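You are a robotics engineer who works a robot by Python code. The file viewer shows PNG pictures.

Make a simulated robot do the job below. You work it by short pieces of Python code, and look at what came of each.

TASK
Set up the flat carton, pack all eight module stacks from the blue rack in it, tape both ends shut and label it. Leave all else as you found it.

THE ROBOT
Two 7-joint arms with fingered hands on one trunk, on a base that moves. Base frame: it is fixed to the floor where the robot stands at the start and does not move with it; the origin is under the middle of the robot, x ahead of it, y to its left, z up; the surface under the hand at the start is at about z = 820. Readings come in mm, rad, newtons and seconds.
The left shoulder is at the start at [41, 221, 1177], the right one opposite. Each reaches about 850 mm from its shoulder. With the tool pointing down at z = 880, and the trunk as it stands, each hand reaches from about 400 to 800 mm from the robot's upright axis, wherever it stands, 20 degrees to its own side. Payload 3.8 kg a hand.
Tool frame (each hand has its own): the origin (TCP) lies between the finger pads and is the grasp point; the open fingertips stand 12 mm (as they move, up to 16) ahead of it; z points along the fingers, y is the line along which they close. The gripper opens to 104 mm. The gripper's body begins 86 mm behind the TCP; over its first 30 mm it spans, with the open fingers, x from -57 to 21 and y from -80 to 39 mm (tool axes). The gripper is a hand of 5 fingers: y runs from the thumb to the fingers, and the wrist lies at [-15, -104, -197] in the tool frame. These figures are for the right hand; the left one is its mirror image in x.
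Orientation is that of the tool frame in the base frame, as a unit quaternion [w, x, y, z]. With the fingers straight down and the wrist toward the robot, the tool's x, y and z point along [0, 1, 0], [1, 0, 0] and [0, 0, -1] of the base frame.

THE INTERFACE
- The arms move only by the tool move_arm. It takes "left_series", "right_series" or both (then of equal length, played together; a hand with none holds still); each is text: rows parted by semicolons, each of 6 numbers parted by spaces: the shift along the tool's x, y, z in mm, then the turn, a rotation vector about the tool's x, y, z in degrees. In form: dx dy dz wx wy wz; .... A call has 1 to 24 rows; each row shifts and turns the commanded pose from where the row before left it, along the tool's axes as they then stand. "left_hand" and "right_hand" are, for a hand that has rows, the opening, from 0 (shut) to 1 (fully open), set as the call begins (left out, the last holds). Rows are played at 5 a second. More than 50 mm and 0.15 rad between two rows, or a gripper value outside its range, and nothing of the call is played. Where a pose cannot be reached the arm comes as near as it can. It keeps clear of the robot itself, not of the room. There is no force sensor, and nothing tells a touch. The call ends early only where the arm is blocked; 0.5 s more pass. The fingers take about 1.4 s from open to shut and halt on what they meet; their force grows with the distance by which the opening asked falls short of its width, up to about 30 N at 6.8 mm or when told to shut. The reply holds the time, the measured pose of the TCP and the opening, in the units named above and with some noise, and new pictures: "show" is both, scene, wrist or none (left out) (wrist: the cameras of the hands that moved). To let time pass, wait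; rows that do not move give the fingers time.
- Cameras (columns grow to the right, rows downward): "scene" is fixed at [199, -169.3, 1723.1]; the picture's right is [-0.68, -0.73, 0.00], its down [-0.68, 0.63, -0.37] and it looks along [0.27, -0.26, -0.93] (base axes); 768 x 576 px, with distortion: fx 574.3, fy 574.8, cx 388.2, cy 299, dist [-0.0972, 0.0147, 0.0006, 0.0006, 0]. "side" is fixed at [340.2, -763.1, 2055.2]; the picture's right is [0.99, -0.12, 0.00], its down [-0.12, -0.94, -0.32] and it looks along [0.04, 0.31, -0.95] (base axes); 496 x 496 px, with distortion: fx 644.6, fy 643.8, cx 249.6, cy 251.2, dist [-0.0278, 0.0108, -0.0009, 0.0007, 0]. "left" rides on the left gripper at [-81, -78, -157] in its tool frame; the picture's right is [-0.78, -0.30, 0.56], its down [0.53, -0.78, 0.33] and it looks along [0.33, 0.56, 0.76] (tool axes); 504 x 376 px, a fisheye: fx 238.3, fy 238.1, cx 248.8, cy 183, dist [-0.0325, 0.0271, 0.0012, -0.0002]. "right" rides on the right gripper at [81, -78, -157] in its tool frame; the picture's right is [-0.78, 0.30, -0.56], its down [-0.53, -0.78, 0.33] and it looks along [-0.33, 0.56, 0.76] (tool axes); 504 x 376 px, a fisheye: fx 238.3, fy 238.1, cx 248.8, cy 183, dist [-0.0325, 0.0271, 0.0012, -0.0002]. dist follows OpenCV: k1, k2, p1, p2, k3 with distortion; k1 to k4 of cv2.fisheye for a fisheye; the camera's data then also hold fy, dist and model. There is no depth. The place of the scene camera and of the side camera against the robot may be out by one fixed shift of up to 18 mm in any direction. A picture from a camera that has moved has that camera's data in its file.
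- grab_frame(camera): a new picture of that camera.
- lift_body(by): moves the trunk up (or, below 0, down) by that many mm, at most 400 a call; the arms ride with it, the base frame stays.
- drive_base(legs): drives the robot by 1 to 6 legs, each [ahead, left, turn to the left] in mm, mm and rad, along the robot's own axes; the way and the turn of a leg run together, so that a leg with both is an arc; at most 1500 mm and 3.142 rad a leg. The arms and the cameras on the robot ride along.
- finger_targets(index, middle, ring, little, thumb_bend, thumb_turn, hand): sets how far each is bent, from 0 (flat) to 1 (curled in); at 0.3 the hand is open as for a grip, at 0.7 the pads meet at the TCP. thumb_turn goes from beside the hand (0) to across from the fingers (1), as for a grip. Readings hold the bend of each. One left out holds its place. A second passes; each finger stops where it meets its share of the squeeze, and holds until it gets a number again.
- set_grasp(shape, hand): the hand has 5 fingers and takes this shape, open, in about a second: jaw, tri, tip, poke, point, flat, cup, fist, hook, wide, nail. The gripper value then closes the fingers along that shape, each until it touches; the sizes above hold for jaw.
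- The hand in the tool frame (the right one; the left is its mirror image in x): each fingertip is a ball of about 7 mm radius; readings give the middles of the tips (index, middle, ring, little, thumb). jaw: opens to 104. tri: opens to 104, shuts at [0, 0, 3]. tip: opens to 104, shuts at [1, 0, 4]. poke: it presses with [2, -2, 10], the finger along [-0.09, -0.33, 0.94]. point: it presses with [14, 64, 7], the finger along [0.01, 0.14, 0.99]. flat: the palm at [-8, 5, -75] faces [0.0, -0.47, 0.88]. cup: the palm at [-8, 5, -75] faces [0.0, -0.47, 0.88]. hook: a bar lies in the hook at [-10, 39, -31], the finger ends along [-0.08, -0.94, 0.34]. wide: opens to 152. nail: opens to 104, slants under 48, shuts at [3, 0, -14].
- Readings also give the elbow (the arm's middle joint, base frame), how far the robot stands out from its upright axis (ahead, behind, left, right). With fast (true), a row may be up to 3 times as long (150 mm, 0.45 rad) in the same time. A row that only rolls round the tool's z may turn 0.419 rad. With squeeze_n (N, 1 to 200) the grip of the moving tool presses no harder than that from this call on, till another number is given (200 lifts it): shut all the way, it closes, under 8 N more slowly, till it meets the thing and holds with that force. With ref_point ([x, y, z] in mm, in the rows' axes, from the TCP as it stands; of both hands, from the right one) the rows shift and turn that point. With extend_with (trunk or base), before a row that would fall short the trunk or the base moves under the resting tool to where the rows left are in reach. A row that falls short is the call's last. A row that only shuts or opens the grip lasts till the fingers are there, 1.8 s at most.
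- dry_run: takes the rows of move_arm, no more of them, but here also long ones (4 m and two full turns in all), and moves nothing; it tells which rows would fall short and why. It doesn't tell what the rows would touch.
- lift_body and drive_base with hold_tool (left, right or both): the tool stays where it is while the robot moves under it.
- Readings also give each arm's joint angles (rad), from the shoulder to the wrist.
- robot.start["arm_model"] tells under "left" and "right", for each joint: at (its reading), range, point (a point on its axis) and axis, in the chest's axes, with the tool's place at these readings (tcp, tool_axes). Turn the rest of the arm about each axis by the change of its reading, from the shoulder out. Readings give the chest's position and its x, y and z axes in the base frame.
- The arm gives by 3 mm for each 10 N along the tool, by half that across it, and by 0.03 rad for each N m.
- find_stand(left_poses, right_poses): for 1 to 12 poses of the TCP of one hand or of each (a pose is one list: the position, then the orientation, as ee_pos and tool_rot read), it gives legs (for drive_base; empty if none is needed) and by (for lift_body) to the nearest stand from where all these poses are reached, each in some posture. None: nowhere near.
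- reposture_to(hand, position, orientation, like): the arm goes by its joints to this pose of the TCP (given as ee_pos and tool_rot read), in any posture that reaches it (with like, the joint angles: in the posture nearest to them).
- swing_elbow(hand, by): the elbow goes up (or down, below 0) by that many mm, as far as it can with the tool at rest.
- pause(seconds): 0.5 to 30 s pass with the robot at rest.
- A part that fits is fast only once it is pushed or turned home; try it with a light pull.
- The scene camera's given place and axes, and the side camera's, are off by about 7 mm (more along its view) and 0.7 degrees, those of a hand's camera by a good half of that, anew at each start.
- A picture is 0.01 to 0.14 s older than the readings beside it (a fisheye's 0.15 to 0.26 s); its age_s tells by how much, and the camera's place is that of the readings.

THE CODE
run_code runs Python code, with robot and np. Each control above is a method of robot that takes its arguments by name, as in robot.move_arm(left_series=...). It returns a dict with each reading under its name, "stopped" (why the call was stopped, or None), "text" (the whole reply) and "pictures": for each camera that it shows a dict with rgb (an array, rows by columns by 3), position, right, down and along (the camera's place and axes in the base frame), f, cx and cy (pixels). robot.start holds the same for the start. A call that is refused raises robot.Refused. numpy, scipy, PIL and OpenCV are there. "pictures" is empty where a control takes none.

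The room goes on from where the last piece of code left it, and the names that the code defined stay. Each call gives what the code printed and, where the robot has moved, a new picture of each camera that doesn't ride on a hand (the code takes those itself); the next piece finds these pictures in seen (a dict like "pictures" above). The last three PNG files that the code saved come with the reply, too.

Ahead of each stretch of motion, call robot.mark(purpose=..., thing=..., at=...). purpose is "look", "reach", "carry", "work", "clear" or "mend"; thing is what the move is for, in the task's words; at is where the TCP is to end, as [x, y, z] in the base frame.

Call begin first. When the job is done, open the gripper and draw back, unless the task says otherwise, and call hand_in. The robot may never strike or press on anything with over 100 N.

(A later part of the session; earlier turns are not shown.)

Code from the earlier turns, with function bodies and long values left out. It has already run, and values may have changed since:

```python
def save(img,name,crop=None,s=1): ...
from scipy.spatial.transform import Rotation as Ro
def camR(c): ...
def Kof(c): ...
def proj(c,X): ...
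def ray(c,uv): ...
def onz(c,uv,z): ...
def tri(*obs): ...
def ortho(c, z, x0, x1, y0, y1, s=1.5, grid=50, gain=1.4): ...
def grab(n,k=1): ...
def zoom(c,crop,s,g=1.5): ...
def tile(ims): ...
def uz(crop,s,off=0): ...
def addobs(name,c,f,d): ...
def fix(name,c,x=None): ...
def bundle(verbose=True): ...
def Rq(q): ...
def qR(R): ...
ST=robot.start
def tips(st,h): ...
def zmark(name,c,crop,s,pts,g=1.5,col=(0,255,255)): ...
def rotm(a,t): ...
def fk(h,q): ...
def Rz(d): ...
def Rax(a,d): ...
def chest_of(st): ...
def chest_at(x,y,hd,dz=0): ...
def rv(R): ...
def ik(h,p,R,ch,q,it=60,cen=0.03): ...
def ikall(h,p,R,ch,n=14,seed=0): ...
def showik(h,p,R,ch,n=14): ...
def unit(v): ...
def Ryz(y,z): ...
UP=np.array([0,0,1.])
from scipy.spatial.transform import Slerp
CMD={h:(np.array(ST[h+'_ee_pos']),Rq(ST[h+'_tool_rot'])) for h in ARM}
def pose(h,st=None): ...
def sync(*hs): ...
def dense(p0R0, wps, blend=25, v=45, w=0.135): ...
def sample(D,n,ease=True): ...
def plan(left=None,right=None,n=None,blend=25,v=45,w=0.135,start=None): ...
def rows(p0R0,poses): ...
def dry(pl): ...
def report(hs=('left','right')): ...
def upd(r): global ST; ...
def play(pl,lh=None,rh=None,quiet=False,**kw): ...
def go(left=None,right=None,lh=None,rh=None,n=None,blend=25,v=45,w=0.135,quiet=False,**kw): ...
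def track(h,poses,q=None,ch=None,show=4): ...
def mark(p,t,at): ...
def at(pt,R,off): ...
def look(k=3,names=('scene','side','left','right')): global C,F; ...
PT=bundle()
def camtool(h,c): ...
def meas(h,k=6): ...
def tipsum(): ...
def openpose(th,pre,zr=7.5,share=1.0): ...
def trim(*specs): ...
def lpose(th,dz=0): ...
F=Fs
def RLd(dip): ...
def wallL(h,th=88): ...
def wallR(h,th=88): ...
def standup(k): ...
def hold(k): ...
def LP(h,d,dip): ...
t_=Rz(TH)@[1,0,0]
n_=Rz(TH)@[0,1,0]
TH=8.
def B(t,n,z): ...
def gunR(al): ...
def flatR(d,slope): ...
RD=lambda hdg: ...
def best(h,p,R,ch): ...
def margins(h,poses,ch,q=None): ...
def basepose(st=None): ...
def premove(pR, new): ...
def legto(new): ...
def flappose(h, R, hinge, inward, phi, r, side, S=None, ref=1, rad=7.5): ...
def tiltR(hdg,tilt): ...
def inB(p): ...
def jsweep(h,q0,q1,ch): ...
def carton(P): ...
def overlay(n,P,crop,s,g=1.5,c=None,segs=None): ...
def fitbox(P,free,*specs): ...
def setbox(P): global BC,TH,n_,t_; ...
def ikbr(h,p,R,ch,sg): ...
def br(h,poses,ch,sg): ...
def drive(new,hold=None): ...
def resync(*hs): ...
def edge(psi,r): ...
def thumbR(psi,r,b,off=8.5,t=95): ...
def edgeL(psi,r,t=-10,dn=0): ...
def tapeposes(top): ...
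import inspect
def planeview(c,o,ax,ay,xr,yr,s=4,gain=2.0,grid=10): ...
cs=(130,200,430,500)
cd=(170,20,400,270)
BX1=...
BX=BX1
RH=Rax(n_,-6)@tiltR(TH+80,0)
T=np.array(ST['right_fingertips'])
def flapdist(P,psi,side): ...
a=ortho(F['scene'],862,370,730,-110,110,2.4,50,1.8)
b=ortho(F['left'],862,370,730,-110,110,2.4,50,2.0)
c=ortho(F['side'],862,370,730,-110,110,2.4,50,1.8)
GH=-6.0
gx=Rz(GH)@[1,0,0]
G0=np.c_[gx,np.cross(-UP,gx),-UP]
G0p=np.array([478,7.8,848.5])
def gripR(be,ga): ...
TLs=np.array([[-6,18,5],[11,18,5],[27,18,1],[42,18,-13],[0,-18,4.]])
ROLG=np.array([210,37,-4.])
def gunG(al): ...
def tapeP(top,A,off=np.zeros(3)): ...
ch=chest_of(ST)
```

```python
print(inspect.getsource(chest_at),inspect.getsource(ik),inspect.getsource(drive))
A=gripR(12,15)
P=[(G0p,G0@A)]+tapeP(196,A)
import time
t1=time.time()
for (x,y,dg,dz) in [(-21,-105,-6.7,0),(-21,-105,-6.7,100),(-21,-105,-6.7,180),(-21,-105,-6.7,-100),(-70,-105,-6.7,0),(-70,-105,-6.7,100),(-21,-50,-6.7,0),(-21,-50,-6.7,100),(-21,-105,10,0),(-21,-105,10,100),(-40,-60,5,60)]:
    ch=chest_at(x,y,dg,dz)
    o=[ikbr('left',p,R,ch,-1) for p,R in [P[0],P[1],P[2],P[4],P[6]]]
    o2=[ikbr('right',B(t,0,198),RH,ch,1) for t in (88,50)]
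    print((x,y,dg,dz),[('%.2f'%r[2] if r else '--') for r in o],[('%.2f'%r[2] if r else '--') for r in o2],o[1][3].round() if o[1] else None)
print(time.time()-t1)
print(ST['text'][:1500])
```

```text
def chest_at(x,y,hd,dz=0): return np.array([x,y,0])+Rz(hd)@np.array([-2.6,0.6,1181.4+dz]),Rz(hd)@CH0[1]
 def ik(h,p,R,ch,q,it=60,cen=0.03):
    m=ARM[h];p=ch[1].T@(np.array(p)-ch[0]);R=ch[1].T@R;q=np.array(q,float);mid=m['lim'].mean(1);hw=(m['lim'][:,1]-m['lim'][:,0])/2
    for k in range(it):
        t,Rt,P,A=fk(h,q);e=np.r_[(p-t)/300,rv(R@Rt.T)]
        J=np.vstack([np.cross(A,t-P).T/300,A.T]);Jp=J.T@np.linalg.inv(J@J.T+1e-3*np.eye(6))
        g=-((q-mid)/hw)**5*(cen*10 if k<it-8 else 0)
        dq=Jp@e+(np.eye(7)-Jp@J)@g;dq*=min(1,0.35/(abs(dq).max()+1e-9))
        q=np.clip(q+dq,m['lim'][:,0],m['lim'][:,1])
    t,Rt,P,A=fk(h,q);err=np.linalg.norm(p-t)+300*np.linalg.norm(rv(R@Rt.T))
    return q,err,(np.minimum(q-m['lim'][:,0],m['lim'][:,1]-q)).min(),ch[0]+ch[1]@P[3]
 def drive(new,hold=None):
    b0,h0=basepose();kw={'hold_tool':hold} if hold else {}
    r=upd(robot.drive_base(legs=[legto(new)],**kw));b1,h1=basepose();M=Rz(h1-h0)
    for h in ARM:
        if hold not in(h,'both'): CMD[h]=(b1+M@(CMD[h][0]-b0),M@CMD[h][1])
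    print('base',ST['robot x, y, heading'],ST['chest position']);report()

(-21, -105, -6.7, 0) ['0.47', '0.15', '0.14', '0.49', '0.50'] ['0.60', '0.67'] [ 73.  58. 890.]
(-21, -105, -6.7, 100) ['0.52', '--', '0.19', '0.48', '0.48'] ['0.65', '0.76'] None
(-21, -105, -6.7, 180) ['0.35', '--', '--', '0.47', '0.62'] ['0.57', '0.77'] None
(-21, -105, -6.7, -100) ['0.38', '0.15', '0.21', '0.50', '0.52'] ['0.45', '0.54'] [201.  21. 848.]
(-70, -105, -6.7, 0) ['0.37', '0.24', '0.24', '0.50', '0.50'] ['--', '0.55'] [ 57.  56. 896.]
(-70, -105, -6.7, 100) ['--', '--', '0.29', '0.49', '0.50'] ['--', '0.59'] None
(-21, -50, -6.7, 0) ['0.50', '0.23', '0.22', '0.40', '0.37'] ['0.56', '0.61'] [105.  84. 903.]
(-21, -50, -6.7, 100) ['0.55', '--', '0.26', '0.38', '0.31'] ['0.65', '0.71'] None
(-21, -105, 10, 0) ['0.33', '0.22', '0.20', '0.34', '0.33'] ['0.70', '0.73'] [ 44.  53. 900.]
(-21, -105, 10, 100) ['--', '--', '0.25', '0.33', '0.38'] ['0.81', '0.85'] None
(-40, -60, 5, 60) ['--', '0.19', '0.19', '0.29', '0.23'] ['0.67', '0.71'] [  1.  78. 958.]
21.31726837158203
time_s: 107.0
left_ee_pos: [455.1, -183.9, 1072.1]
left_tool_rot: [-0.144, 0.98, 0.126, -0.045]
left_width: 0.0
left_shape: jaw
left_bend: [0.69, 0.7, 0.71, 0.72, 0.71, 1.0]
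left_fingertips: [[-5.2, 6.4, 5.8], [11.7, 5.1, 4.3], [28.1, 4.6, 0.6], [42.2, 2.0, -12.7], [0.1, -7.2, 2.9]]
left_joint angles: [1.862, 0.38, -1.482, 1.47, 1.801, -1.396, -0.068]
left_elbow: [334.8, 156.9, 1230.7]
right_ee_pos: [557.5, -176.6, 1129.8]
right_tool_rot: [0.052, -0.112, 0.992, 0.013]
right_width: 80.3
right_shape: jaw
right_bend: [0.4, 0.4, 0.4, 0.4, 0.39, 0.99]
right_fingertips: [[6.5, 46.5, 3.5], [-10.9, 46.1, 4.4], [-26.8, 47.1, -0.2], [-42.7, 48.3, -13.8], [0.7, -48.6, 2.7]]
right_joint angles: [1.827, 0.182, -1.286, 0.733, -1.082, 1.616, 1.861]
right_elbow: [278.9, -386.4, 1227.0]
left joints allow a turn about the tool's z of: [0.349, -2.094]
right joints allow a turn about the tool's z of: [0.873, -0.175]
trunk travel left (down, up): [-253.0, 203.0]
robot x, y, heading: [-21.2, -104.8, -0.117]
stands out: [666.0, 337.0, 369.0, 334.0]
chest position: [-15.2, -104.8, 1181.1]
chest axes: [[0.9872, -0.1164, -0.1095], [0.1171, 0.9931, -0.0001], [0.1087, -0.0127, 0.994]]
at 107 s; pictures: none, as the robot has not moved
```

```python
A=gripR(12,15);RG=G0@A
def dryl(left=None,right=None):
    a={}
    n=max(len(left or []),len(right or []))
    for h,x in(('left',left),('right',right)):
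        if x: x=x+[x[-1]]*(n-len(x));a[h+'_series']=rows(CMD[h],x)
    r=robot.dry_run(**a);print(r['text'][:1500]);return r
TP=tapeP(196,A)
up1=(CMD['left'][0]+[0,0,60],CMD['left'][1])
path=[up1,(G0p+[0,0,150],RG),(G0p,RG),(G0p+[0,0,200],RG),(np.array([430,0,1150.]),Slerp([0,1],Ro.from_matrix([RG,TP[0][1]]))(0.6).as_matrix()),(np.array([380,-100,1220.]),TP[0][1]),(TP[0][0]-15*t_+[0,0,40],TP[0][1])]+TP[:3]
try: dryl(path,[(B(88,-3,250),RH),(B(88,0,198),RH)])
except Exception as e: print(e)
```

```text
left hand would fall short: row 6, 7, 8, 9, 10 (row 6: joint 4 at its end (1 is at the shoulder); short by 64.0 mm and 0.489 rad; another posture of the arm reaches the last pose; with extend_with the robot looks for a place from which the rows are in reach)
left fingertips at the last pose, as now bent (base frame): [[519.0, -201.0, 1245.0], [518.0, -204.0, 1228.0], [516.0, -205.0, 1211.0], [507.0, -198.0, 1195.0], [506.0, -206.0, 1240.0]]
right fingertips at the last pose, as now bent (base frame): [[540.0, -132.0, 1015.0], [557.0, -129.0, 1017.0], [572.0, -124.0, 1022.0], [586.0, -120.0, 1038.0], [568.0, -223.0, 1015.0]]
at 107 s; pictures: scene, side
```

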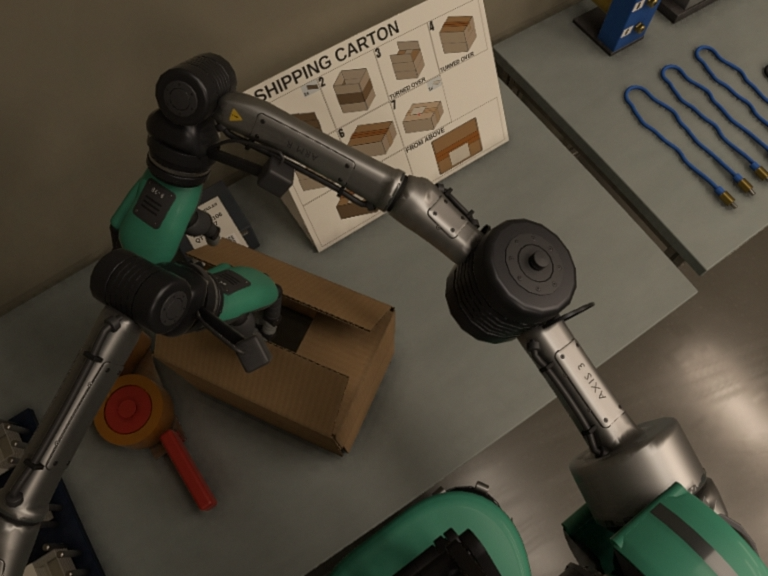

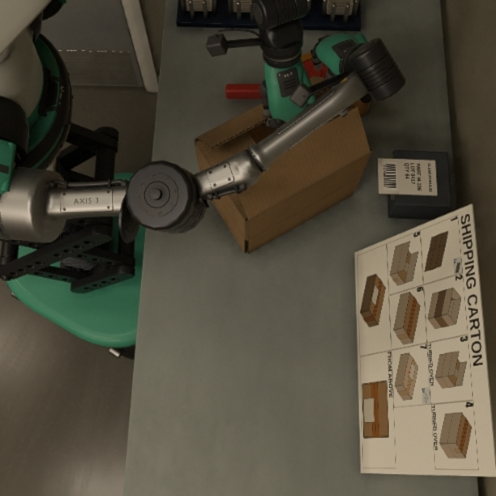

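```python
WL=np.array([15,-104,-197.]);WR=np.array([-15,-104,-197.])
def slerp(R0,R1,u): return Slerp([0,1],Ro.from_matrix([R0,R1]))(u).as_matrix()
def wlerp(P0,P1,us,W=WL,bulge=(0,0,0)):
    w0=P0[0]+P0[1]@W;w1=P1[0]+P1[1]@W
    return [at(w0+(w1-w0)*u+np.array(bulge)*4*u*(1-u),slerp(P0[1],P1[1],u),W) for u in us]
def mapb(poses,new):
    b0,h0=basepose();M=Rz(h0-new[2]);b1=np.array([new[0],new[1],0.])
    return [(b0+M@(p-b1),M@R) for p,R in poses]
print(basepose())
for be in (12,25):
  A=gripR(be,15);RG=G0@A;TP=tapeP(196,A)
  P0=(G0p+[0,0,200],RG);P1=(TP[0][0]-5*t_+[0,0,80],TP[0][1])
  path=[(G0p+[0,0,150],RG),(G0p,RG),P0]+wlerp(P0,P1,[.25,.5,.75,1],bulge=(30,-20,0))+TP[:2]+[(TP[1][0]+100*t_,TP[1][1])]
  for new in [(-21,-105,-6.7),(-40,-90,12),(-80,-90,10)]:
    print('==',be,new)
    Rr=Rax(n_,-12)@tiltR(TH+80,0)
    try:
        r=robot.dry_run(left_series=rows(CMD['left'],[up1]+mapb(path,new)),right_series=rows(CMD['right'],mapb([(B(80,0,198),Rr)]*(len(path)+1),new)));print(r['text'].split('left fingertips')[0][:500])
    except Exception as e: print(e)
```

```text
(array([ -21.2, -104.8,    0. ]), np.float64(-6.703606203030632))
== 12 (-21, -105, -6.7)
every row is in reach

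== 12 (-40, -90, 12)
left hand would fall short: row 3 (row 3: the arm is stretched; short by 13.0 mm and 0.0 rad; the last pose is in reach with the trunk moved by 50.0 mm; with extend_with the robot looks for a place from which the rows are in reach)

== 12 (-80, -90, 10)
left hand would fall short: row 2, 3, 4, 5 (row 2: the arm is stretched; short by 19.0 mm and 0.122 rad; the last pose is in reach with the trunk moved by 50.0 mm; with extend_with the robot looks for a place from which the rows are in reach)

== 25 (-21, -105, -6.7)
every row is in reach

== 25 (-40, -90, 12)
left hand would fall short: row 2, 3, 4, 5 (row 2: the arm is stretched; short by 23.0 mm and 0.157 rad; the last pose is in reach with the trunk moved by 50.0 mm; with extend_with the robot looks for a place from which the rows are in reach)

== 25 (-80, -90, 10)
left hand would fall short: row 2, 3, 4, 5 (row 2: the arm is stretched; short by 46.0 mm and 0.297 rad; another posture of the arm reaches the last pose; with extend_with the robot looks for a place from which the rows are in reach)
at 107 s; pictures: scene, side
```

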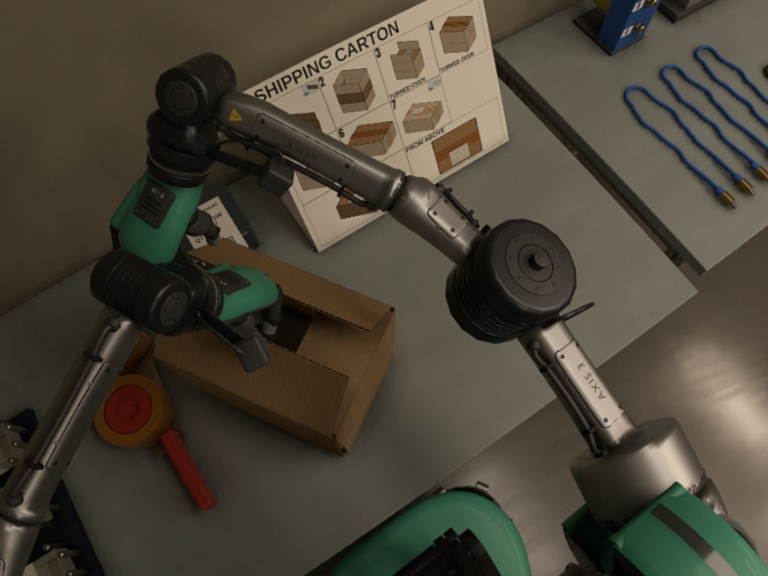

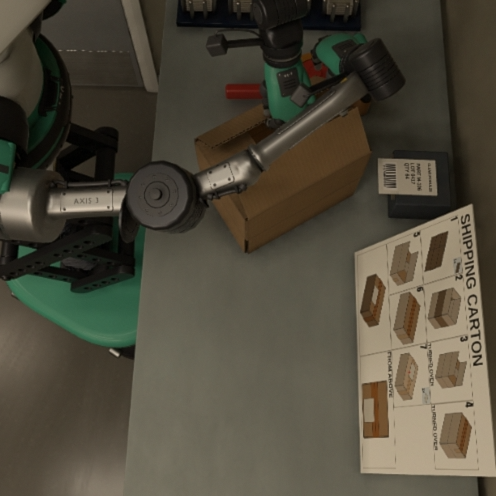

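```python
for ln in(-6,-12):
    R=Rax(n_,ln)@tiltR(TH+80,0)
    pl=plan(right=[(B(88,-3,250),RH),(B(86,0,198),R)]);q=track('right',pl['right'],show=0)
    ch=chest_of(ST);_,_,P,_=fk('right',q);print(ln,[inB(ch[0]+ch[1]@P[i]).round() for i in(0,3,5)])
mark('reach','both long flaps of the carton',B(88,-3,251))
go(right=[(B(88,-3,251),RH)],n=3)
print([inB(x) for x in tips(ST,'right')])
look(2)
save(tile([zoom(C['left'],(0,0,504,376),1.3,1.8),zoom(C['right'],(0,0,504,376),1.3,1.8)]),'c.png')
```

```text
right worst margin 0.47 err 0 step 0.10
-6 [array([-451.,  139.,  357.]), array([-265., -115.,  361.]), array([  62., -105.,  394.])]
right worst margin 0.47 err 0 step 0.15
-12 [array([-451.,  139.,  357.]), array([-284., -135.,  354.]), array([  42., -105.,  390.])]
right tcp [ 558.6 -179.1 1072.7] err [1.1 0.2 1.2] rot [-0.1 -0.3 -0.2] w 81.0 q [1.72, 0.25, -1.31, 0.86, -1.11, 1.52, 1.85]
[array([ 91.2,  43.6, 248.8]), array([108.5,  41.1, 250. ]), array([123.5,  38.4, 256. ]), array([137.8,  36.8, 271.3]), array([ 80.1, -51. , 248.7])]
at 108 s; pictures: scene, side, c.png
```

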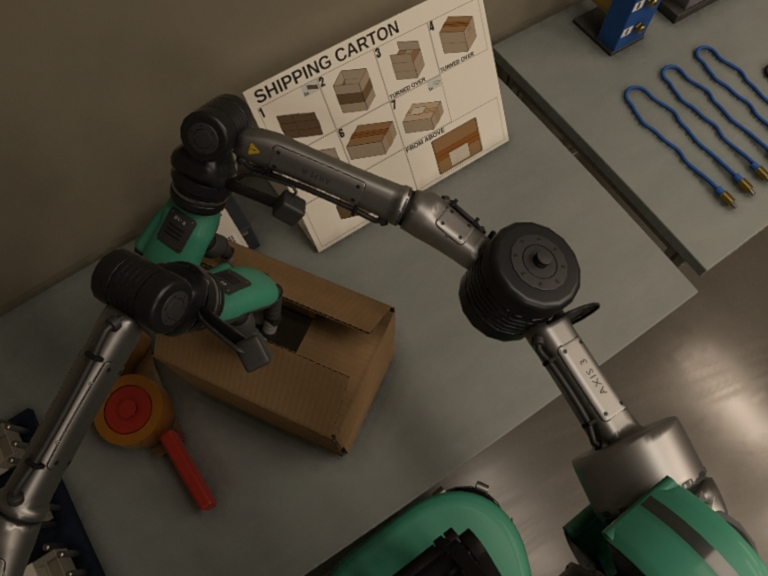

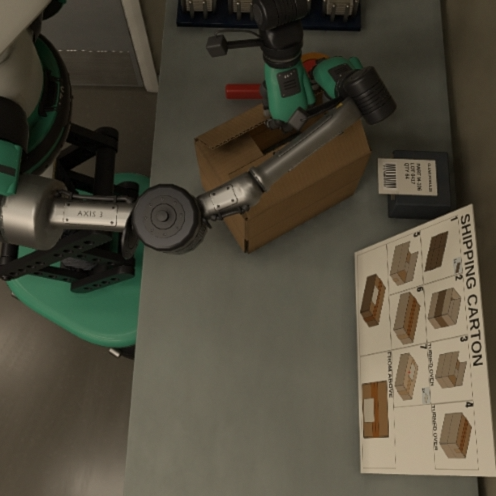

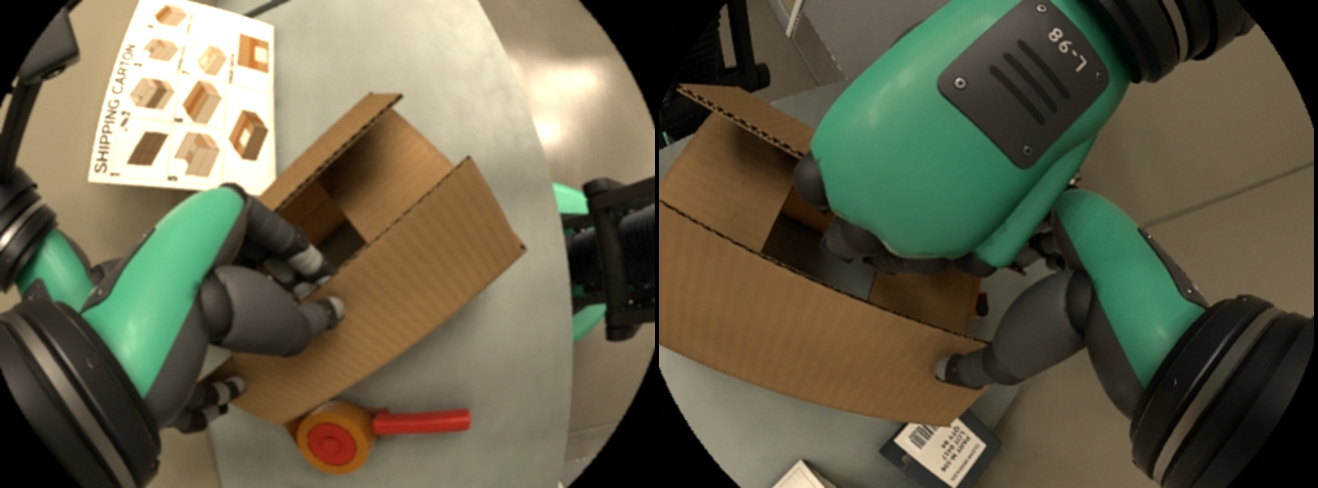

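```python
pL,RLn=CMD['left'];b=inB(pose('left')[0]);print(b)
out=[(B(b[0],b[1]-11,b[2]+10),RLn),(B(b[0]-4,b[1]-16,b[2]+30),RLn),(B(b[0]-15,b[1]-5,b[2]+55),RLn)]
mark('clear','left long flap of the carton',out[-1][0])
go(left=out,lh=0.1,n=4,blend=6,squeeze_n=200)
print([inB(x) for x in tips(ST,'right')]);report(['right'])
A=gripR(12,15);RG=G0@A
RH2=Rax(n_,-10)@tiltR(TH+82,0)
Lw=[(out[-1][0]+[-15,70,5],slerp(RLn,RG,0.4)),(G0p+[-10,-5,170],slerp(RLn,RG,0.9)),(G0p+[0,0,90],RG)]
pl=plan(left=Lw);n=len(pl['left']);print(n)
pr=plan(right=[(B(87,0,202),RH2)],n=5)['right']
pl['right']=pr+[pr[-1]]*(n-5)
dry(pl);track('left',pl['left'],show=3)
look(2)
save(tile([zoom(C['left'],(0,0,504,376),1.3,1.8),zoom(C['right'],(0,0,504,376),1.3,1.8)]),'c.png')
```

```text
[ -7.6  33.4 251.1]
left tcp [ 442.6 -193.1 1126.6] err [-0.9  0.8  0. ] rot [-0.  -0.2  0.1] w 10.5 q [1.95, 0.33, -1.44, 1.42, 1.86, -1.47, -0.04]
[array([ 91.4,  43.5, 248.8]), array([108.1,  41.2, 250.3]), array([123.1,  38.5, 256.4]), array([137.4,  36.8, 271.6]), array([ 80.1, -51. , 248.3])]
right tcp [ 558.4 -179.2 1072.7] err [0.9 0.1 1.2] rot [ 0.4 -0.1  0.1] w 76.1 q [1.72, 0.25, -1.31, 0.85, -1.1, 1.53, 1.84]
9
dry n=9: every row is in reach
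left fingertips at the last pose, as now bent (base frame): [[467.0, -2.0, 937.0], [483.0, -7.0, 933.0], [499.0, -14.0, 934.0], [514.0, -21.0, 943.0], [482.0, 20.0, 935.0]]
right fingertips at the last pose, as now bent (base frame): [[539.0, -133.0, 1019.0], [554.0, -128.0, 1022.0], [569.0, -124.0, 1028.0], [582.0, -120.0, 1045.0], [569.0, -223.0, 1019.0]]
   2 [1.77, 0.62, -1.27, 1.59, 2.0, -1.52, -0.39] e 0 m 0.48 [ 317.  227. 1209.]
   5 [1.53, 0.81, -1.22, 1.51, 2.08, -1.59, -0.9] e 0 m 0.41 [ 292.  275. 1155.]
   8 [1.35, 0.78, -1.23, 1.34, 2.04, -1.59, -1.21] e 0 m 0.42 [ 289.  268. 1113.]
left worst margin 0.40 err 0 step 0.18
at 109 s; pictures: scene, side, c.png
```

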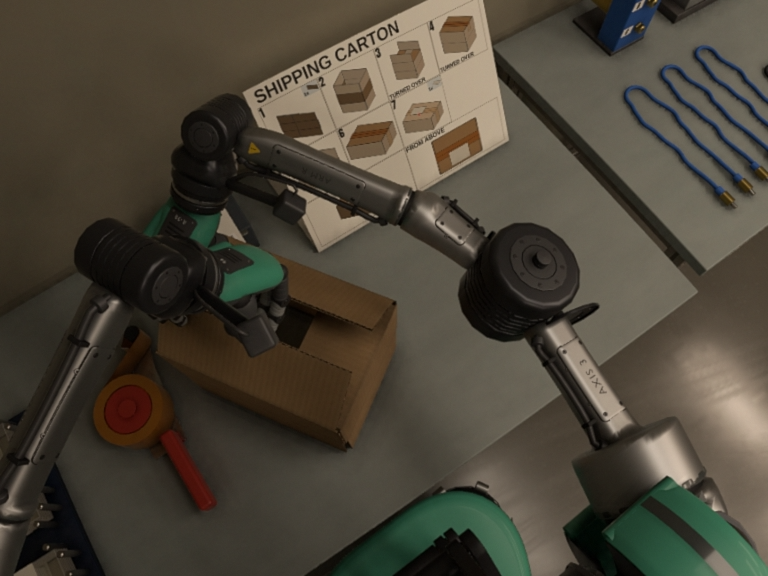

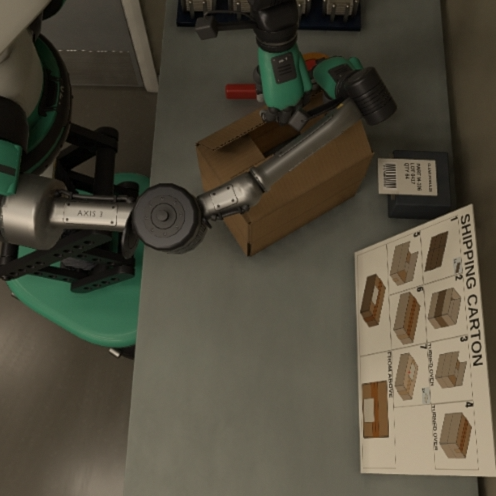

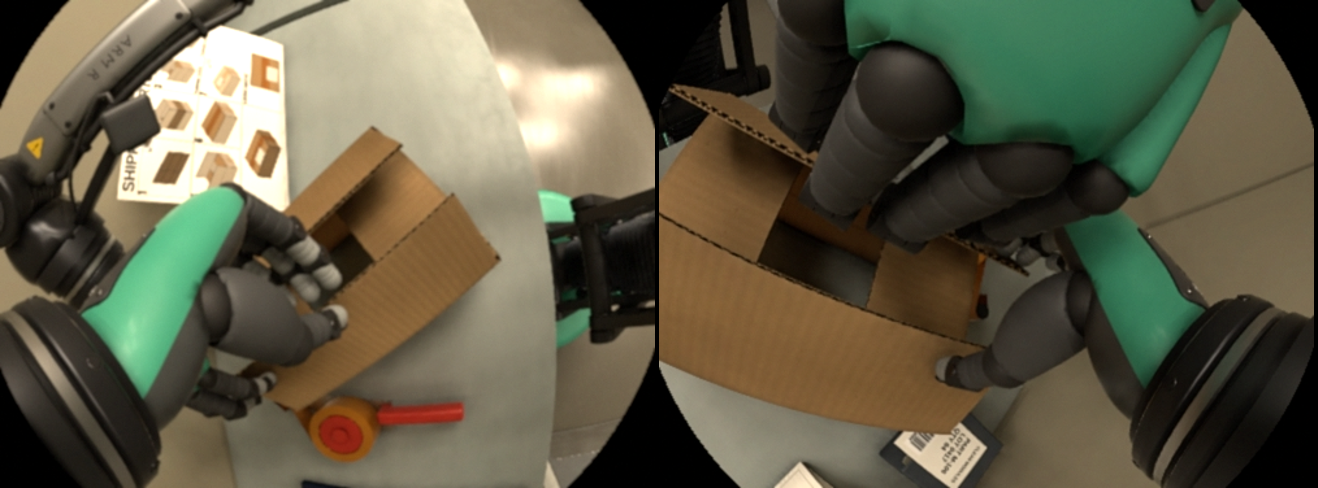

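```python
save(tile([overlay('scene',BX,cs,2.2),overlay('side',BX,cd,2.6)]),'b.png')
```

```text
at 109 s; pictures: b.png
```

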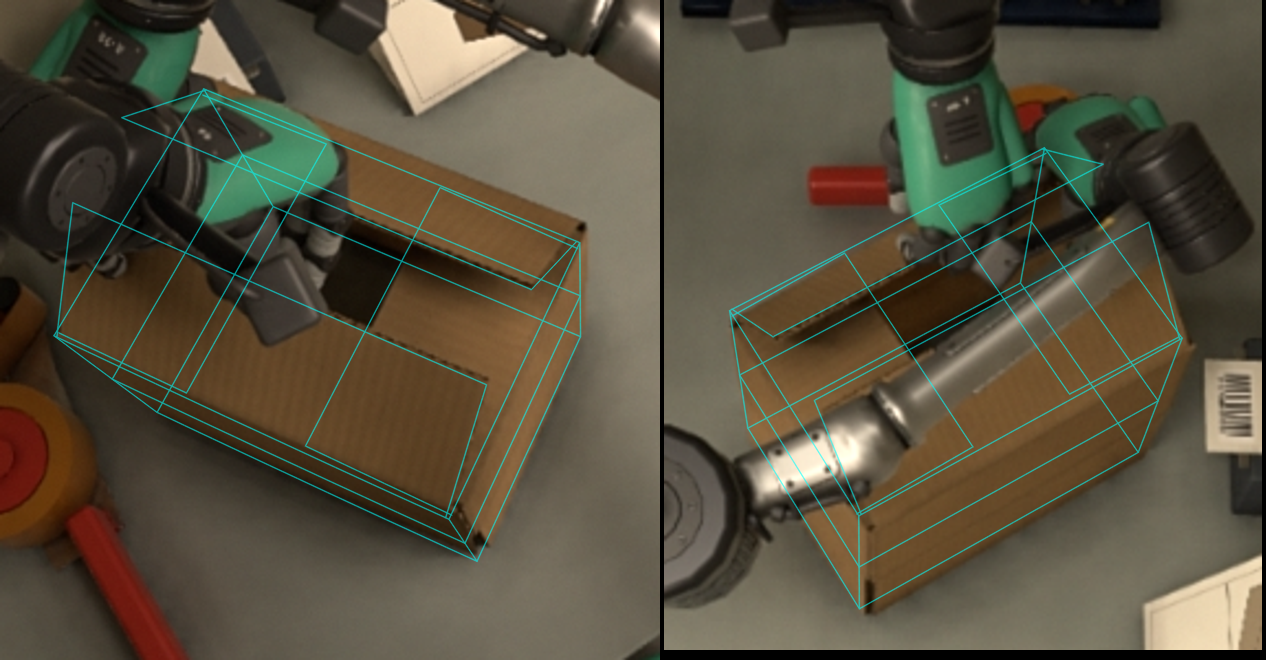

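```python
BX=fitbox(BX,['x','y','h','l','r'],
 ('scene',uz(cs,2.2,0),{'wnr':(584,226),'lnr':(535,285),'lnl':(488,378),'wfl':(60,332),'wnl':(458,508)}),
 ('side',uz(cd,2.6,664),{'wnr':(867,521),'wnl':(737,316),'wfr':(1191,345),'lnl':(777,340)}))
setbox(BX);print(inB(CMD['right'][0]),[inB(x).round() for x in tips(ST,'right')])
RH2=Rax(n_,-10)@tiltR(TH+82,0)
pr=plan(right=[(B(86,1,203),RH2)],n=5)['right']
pl['right']=pr+[pr[-1]]*(n-5)
mark('work','press both long flaps shut, left hand to the tape gun',B(86,1,203))
play(pl,lh=0.45,rh=0.42)
go(left=[CMD['left']],quiet=True)
print([inB(x).round(1) for x in tips(ST,'right')]);report()
look(3)
BXc={**BX,'l':90,'r':90,'n':90,'f':90}
save(tile([overlay('scene',BXc,cs,2.2),overlay('side',BXc,cd,2.6)]),'b.png')
save(tile([zoom(C['left'],(0,0,504,376),1.5,1.8),overlay('right',BXc,(0,0,504,376),1.5,1.8)]),'c.png')
```

```text
{'x': 478.5, 'y': -217.0, 'h': 23.8, 'sk': -0.3, 'zb': 95.4, 'n': 85.6, 'f': 87.4, 'l': 41.8, 'r': 43.6}
resid mm {'wnr@0': 2.4, 'lnr@1': 1.1, 'lnl@2': 1.7, 'wfl@3': 2.8, 'wnl@4': 1.9, 'wnr@5': 2.1, 'wnl@6': 3.0, 'wfr@7': 2.8, 'lnl@8': 0.9}
[ 87.5   2.7 251. ] [array([ 91.,  49., 249.]), array([108.,  47., 250.]), array([123.,  44., 256.]), array([137.,  42., 272.]), array([ 79., -45., 248.])]
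left tcp [479.1   7.3 938.5] err [ 1.1 -0.5  0. ] rot [ 0.  -0.   0.1] w 46.3 q [1.42, 0.78, -1.33, 1.33, 2.1, -1.55, -1.23]
right tcp [ 556.9 -180.2 1029. ] err [0.1 1.3 5.5] rot [ 0.2 -0.1 -0.1] w 37.4 q [1.63, 0.32, -1.31, 0.98, -1.13, 1.42, 1.77]
[array([ 85.8,  25.5, 205. ]), array([101.8,  29.7, 207.6]), array([117. ,  31. , 213.3]), array([129.1,  26.6, 228.8]), array([ 84.7, -21. , 206.6])]
left tcp [478.9   7.4 938.7] err [ 0.9 -0.4  0.2] rot [ 0.  -0.1  0.1] w 46.3 q [1.42, 0.78, -1.33, 1.33, 2.1, -1.55, -1.23]
right tcp [ 556.8 -180.3 1029. ] err [-0.   1.2  5.5] rot [ 0.1 -0.1  0. ] w 39.1 q [1.63, 0.32, -1.31, 0.98, -1.13, 1.42, 1.77]
at 113 s; pictures: scene, side, b.png, c.png
```

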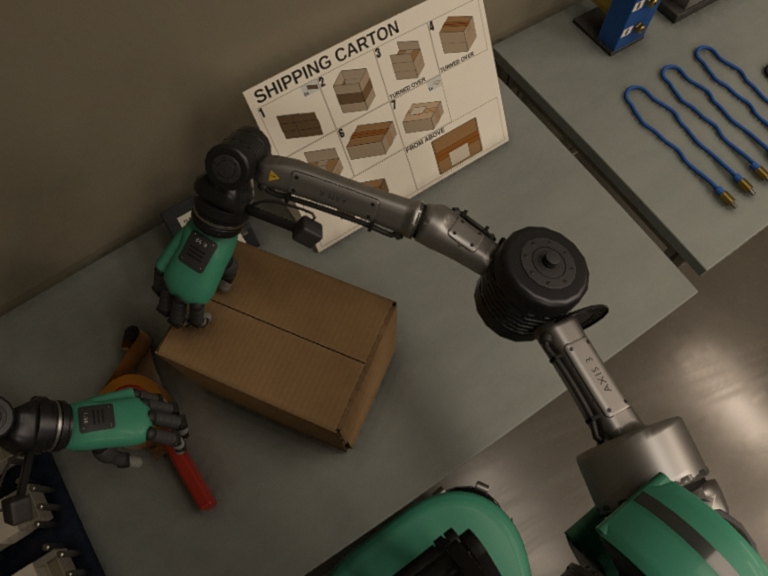

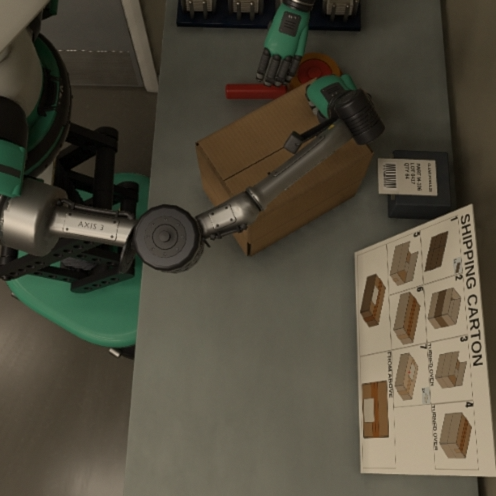

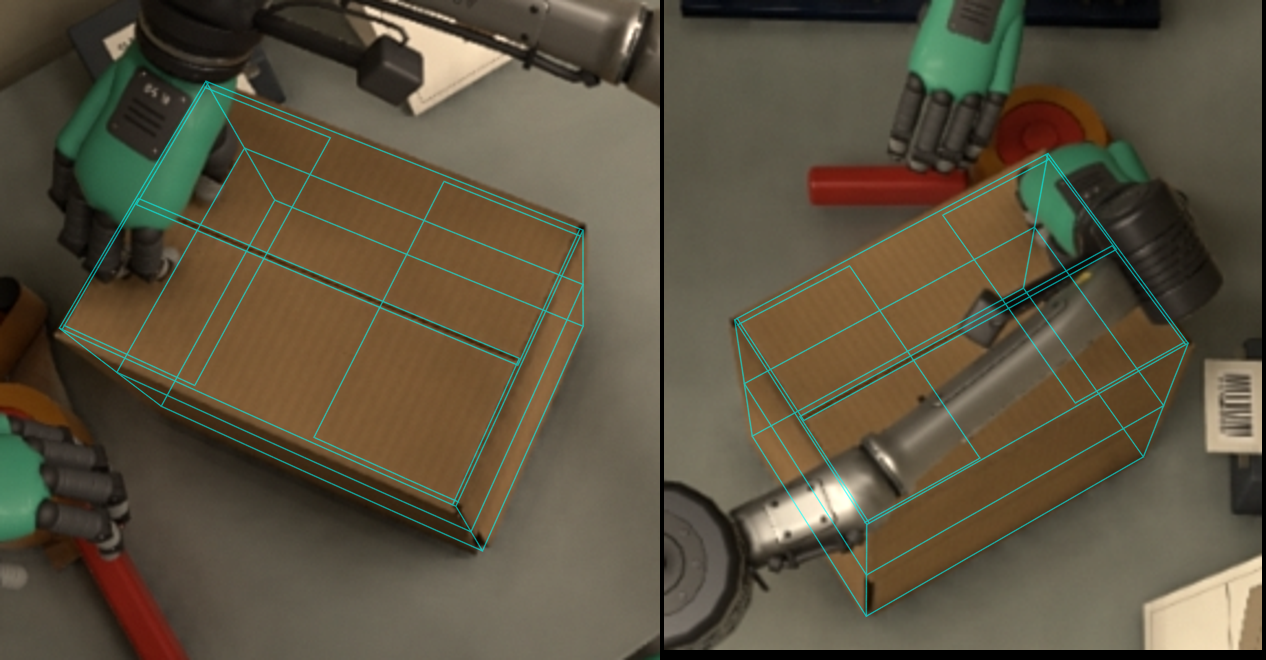

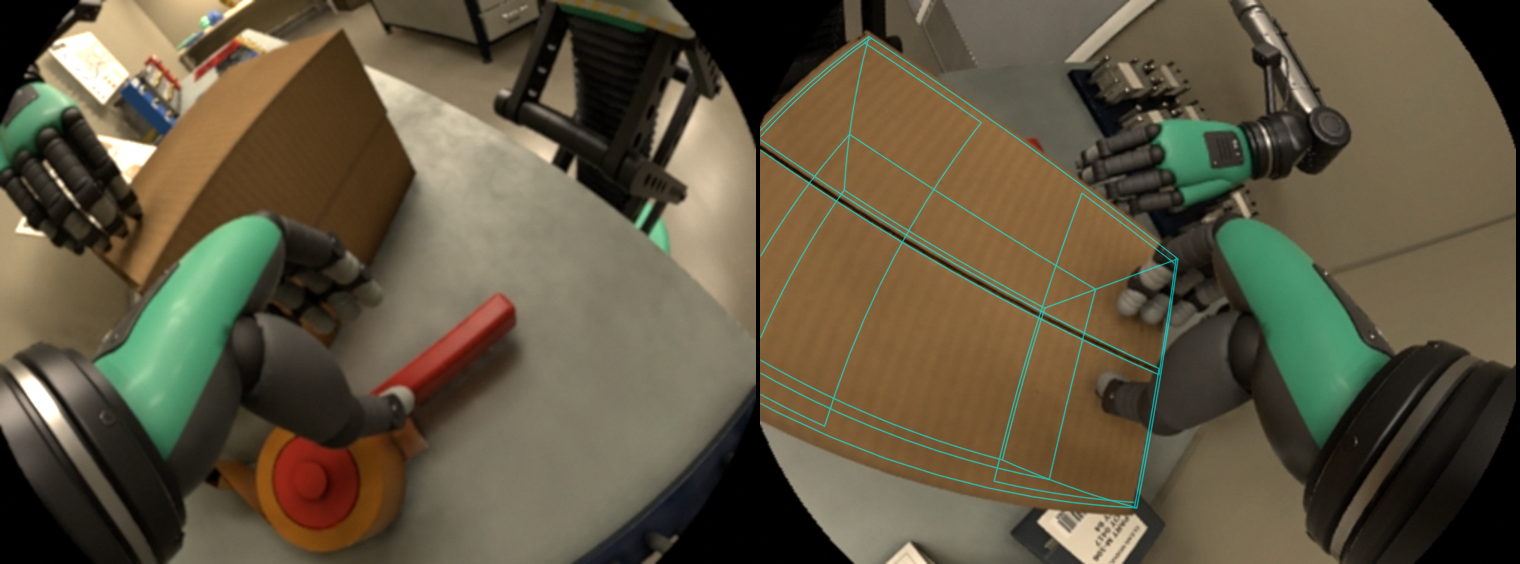

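```python
def boxsegs(o,R,xr,yr,zr):
    c=lambda x,y,z:o+R@[x,y,z];S=[]
    for y in yr:
        for z in zr: S.append((c(xr[0],y,z),c(xr[1],y,z)))
    for x in xr:
        for z in zr: S.append((c(x,yr[0],z),c(x,yr[1],z)))
        for y in yr: S.append((c(x,y,zr[0]),c(x,y,zr[1])))
    return S
def circ(o,R,r,n=24): 
    P=[o+R@[r*np.cos(a),r*np.sin(a),0] for a in np.linspace(0,2*np.pi,n+1)];return list(zip(P,P[1:]))
S=boxsegs(G0p,G0,(-82,46),(-11.5,11.5),(-14,14))
save(tile([overlay('left',None,(130,170,370,376),3.2,2.0,segs=S),overlay('scene',None,(100,310,240,520),3.2,2.0,segs=S),overlay('side',None,(215,40,345,130),3.2,2.0,segs=S)]),'a.png')
print([x.round(1) for x in (tips(ST,'left')-G0p)@G0])
```

```text
[array([-13. ,  28.3, -88.8]), array([  2.7,  31.2, -85.3]), array([ 20.3,  37. , -86.1]), array([ 35.6,  43.2, -95.5]), array([  8.5, -31.3, -86. ])]
at 113 s; pictures: a.png
```

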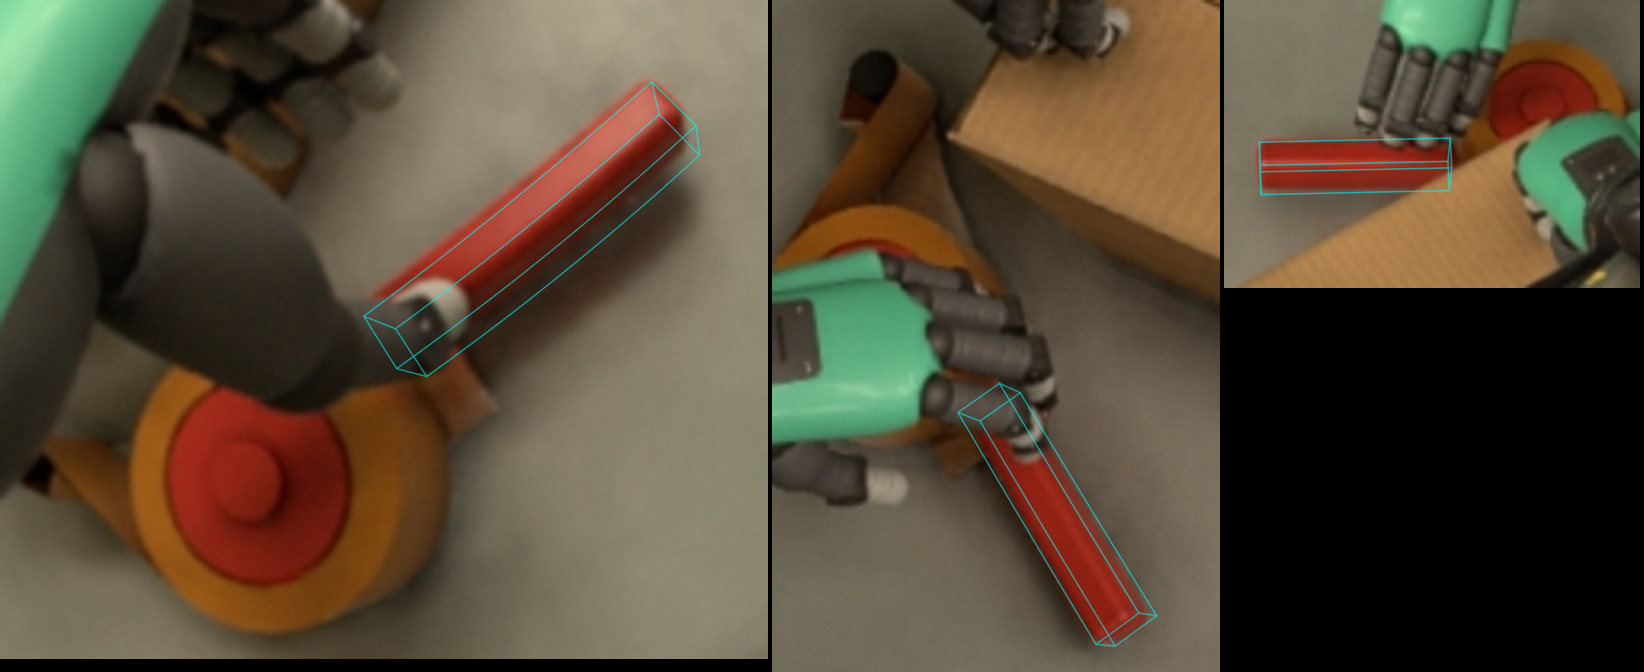

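```python
Pg=G0p+G0@[2,1,-0.5]
mark('reach','tape gun handle',Pg)
go(left=[(Pg,RG)],n=4,quiet=True)
go(left=[(Pg,RG)],lh=0,squeeze_n=200)
go(left=[CMD['left']],quiet=True)
print([x.round(1) for x in (tips(ST,'left')-G0p)@G0],ST['left_bend'],ST['left_width'])
look(3)
save(tile([overlay('left',None,(130,120,420,376),2.8,2.0,segs=S),overlay('scene',None,(80,310,240,520),3.2,2.0,segs=S),overlay('side',None,(215,20,365,130),3.2,2.0,segs=S)]),'a.png')
```

```text
left tcp [479.8   6.7 850.1] err [-0.1  0.1  1.1] rot [0.1 0.1 0.1] w 15.7 q [1.29, 0.73, -1.38, 1.22, 2.05, -1.45, -1.37]
[array([-8.9, 16.7,  0.4]), array([ 7.4, 17.1,  4.2]), array([25.9, 18.7,  4. ]), array([41. , 23.5, -5.3]), array([  3.4, -13.6,   0.9])] [0.62, 0.65, 0.68, 0.68, 0.63, 1.0] 15.3
at 117 s; pictures: scene, side, a.png
```

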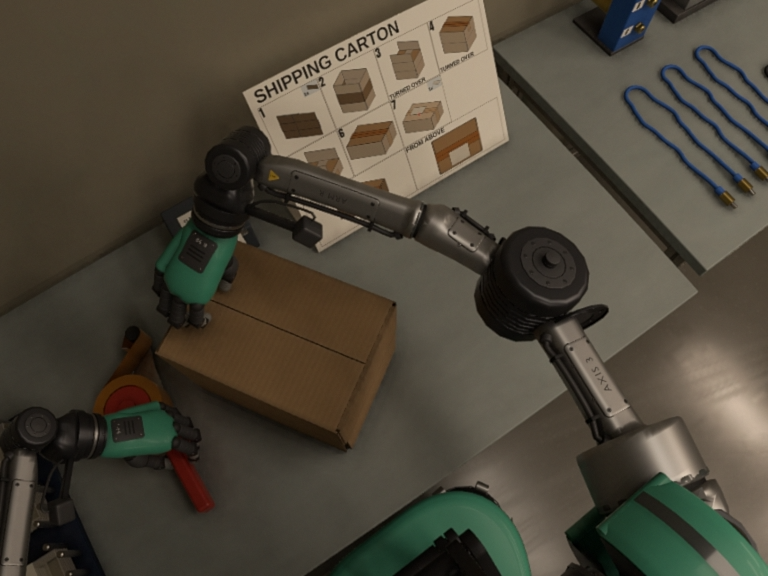

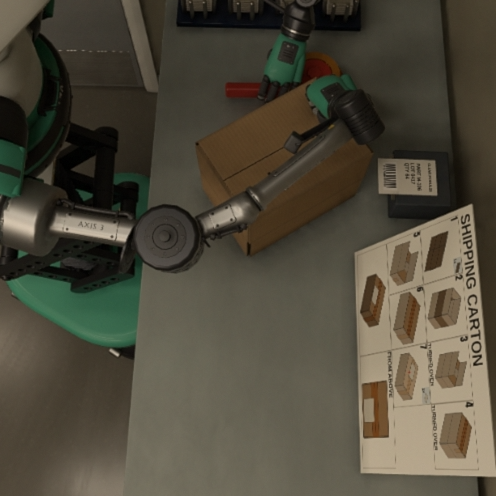

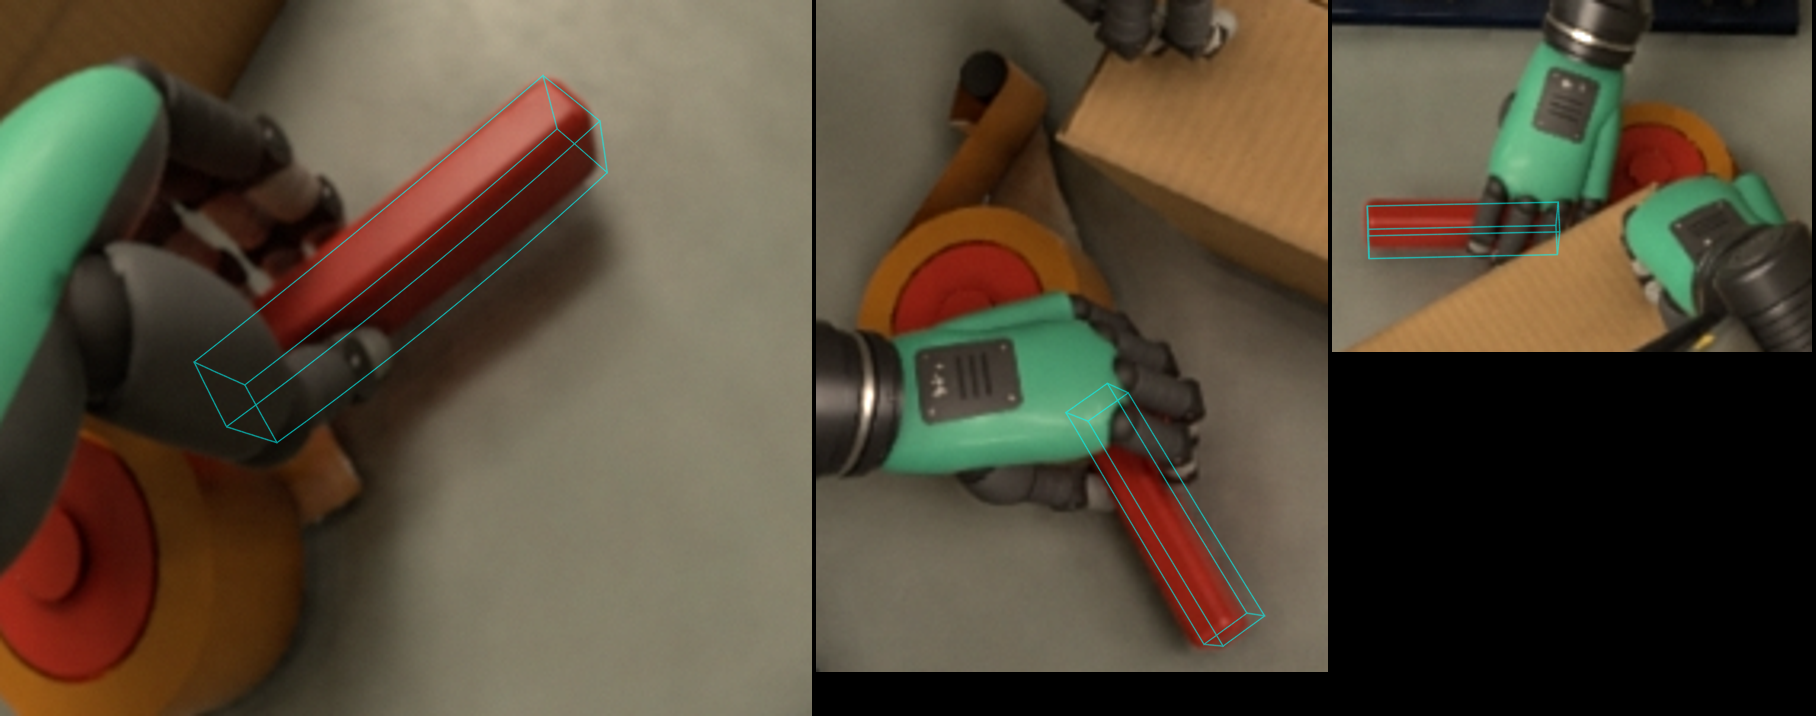

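```python
Fg=dict(F);Pg_meas=pose('left')
cg=(90,310,200,420)
save(tile([zoom(F['scene'],cg,8,2.4),zoom(F['left'],(60,200,260,376),4.5,2.4)]),'a.png')
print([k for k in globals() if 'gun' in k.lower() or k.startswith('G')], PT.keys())
```

```text
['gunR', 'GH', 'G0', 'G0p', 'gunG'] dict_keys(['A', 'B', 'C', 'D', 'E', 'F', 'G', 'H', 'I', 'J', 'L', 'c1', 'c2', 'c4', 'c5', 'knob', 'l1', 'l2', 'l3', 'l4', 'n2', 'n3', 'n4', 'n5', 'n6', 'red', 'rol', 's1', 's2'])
at 117 s; pictures: a.png
```

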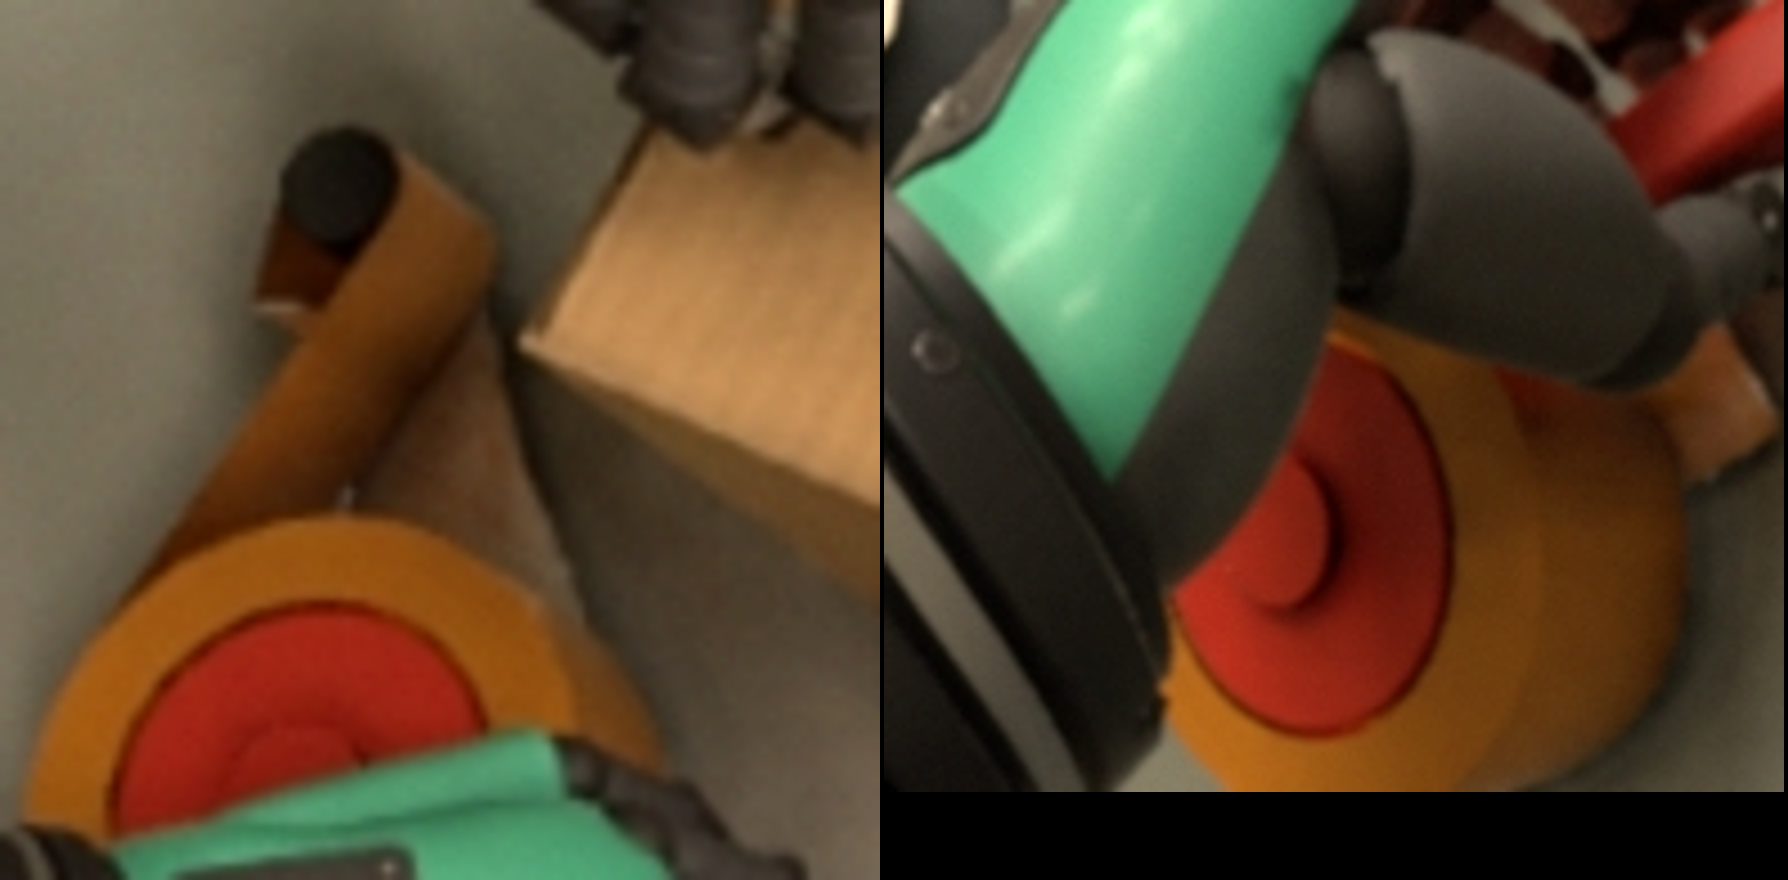

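```python
ims=[planeview(F['scene'],np.r_[G0p[:2],z],G0[:,1],-G0[:,0],(-90,70),(-240,-90),4.0,2.6) for z in(879,873,824)]
save(tile(ims),'a.png')
print(PT['rol'],PT['knob'])
```

```text
[688.1 -47.6 878.8] [585.9  18.4 879. ]
at 117 s; pictures: a.png
```

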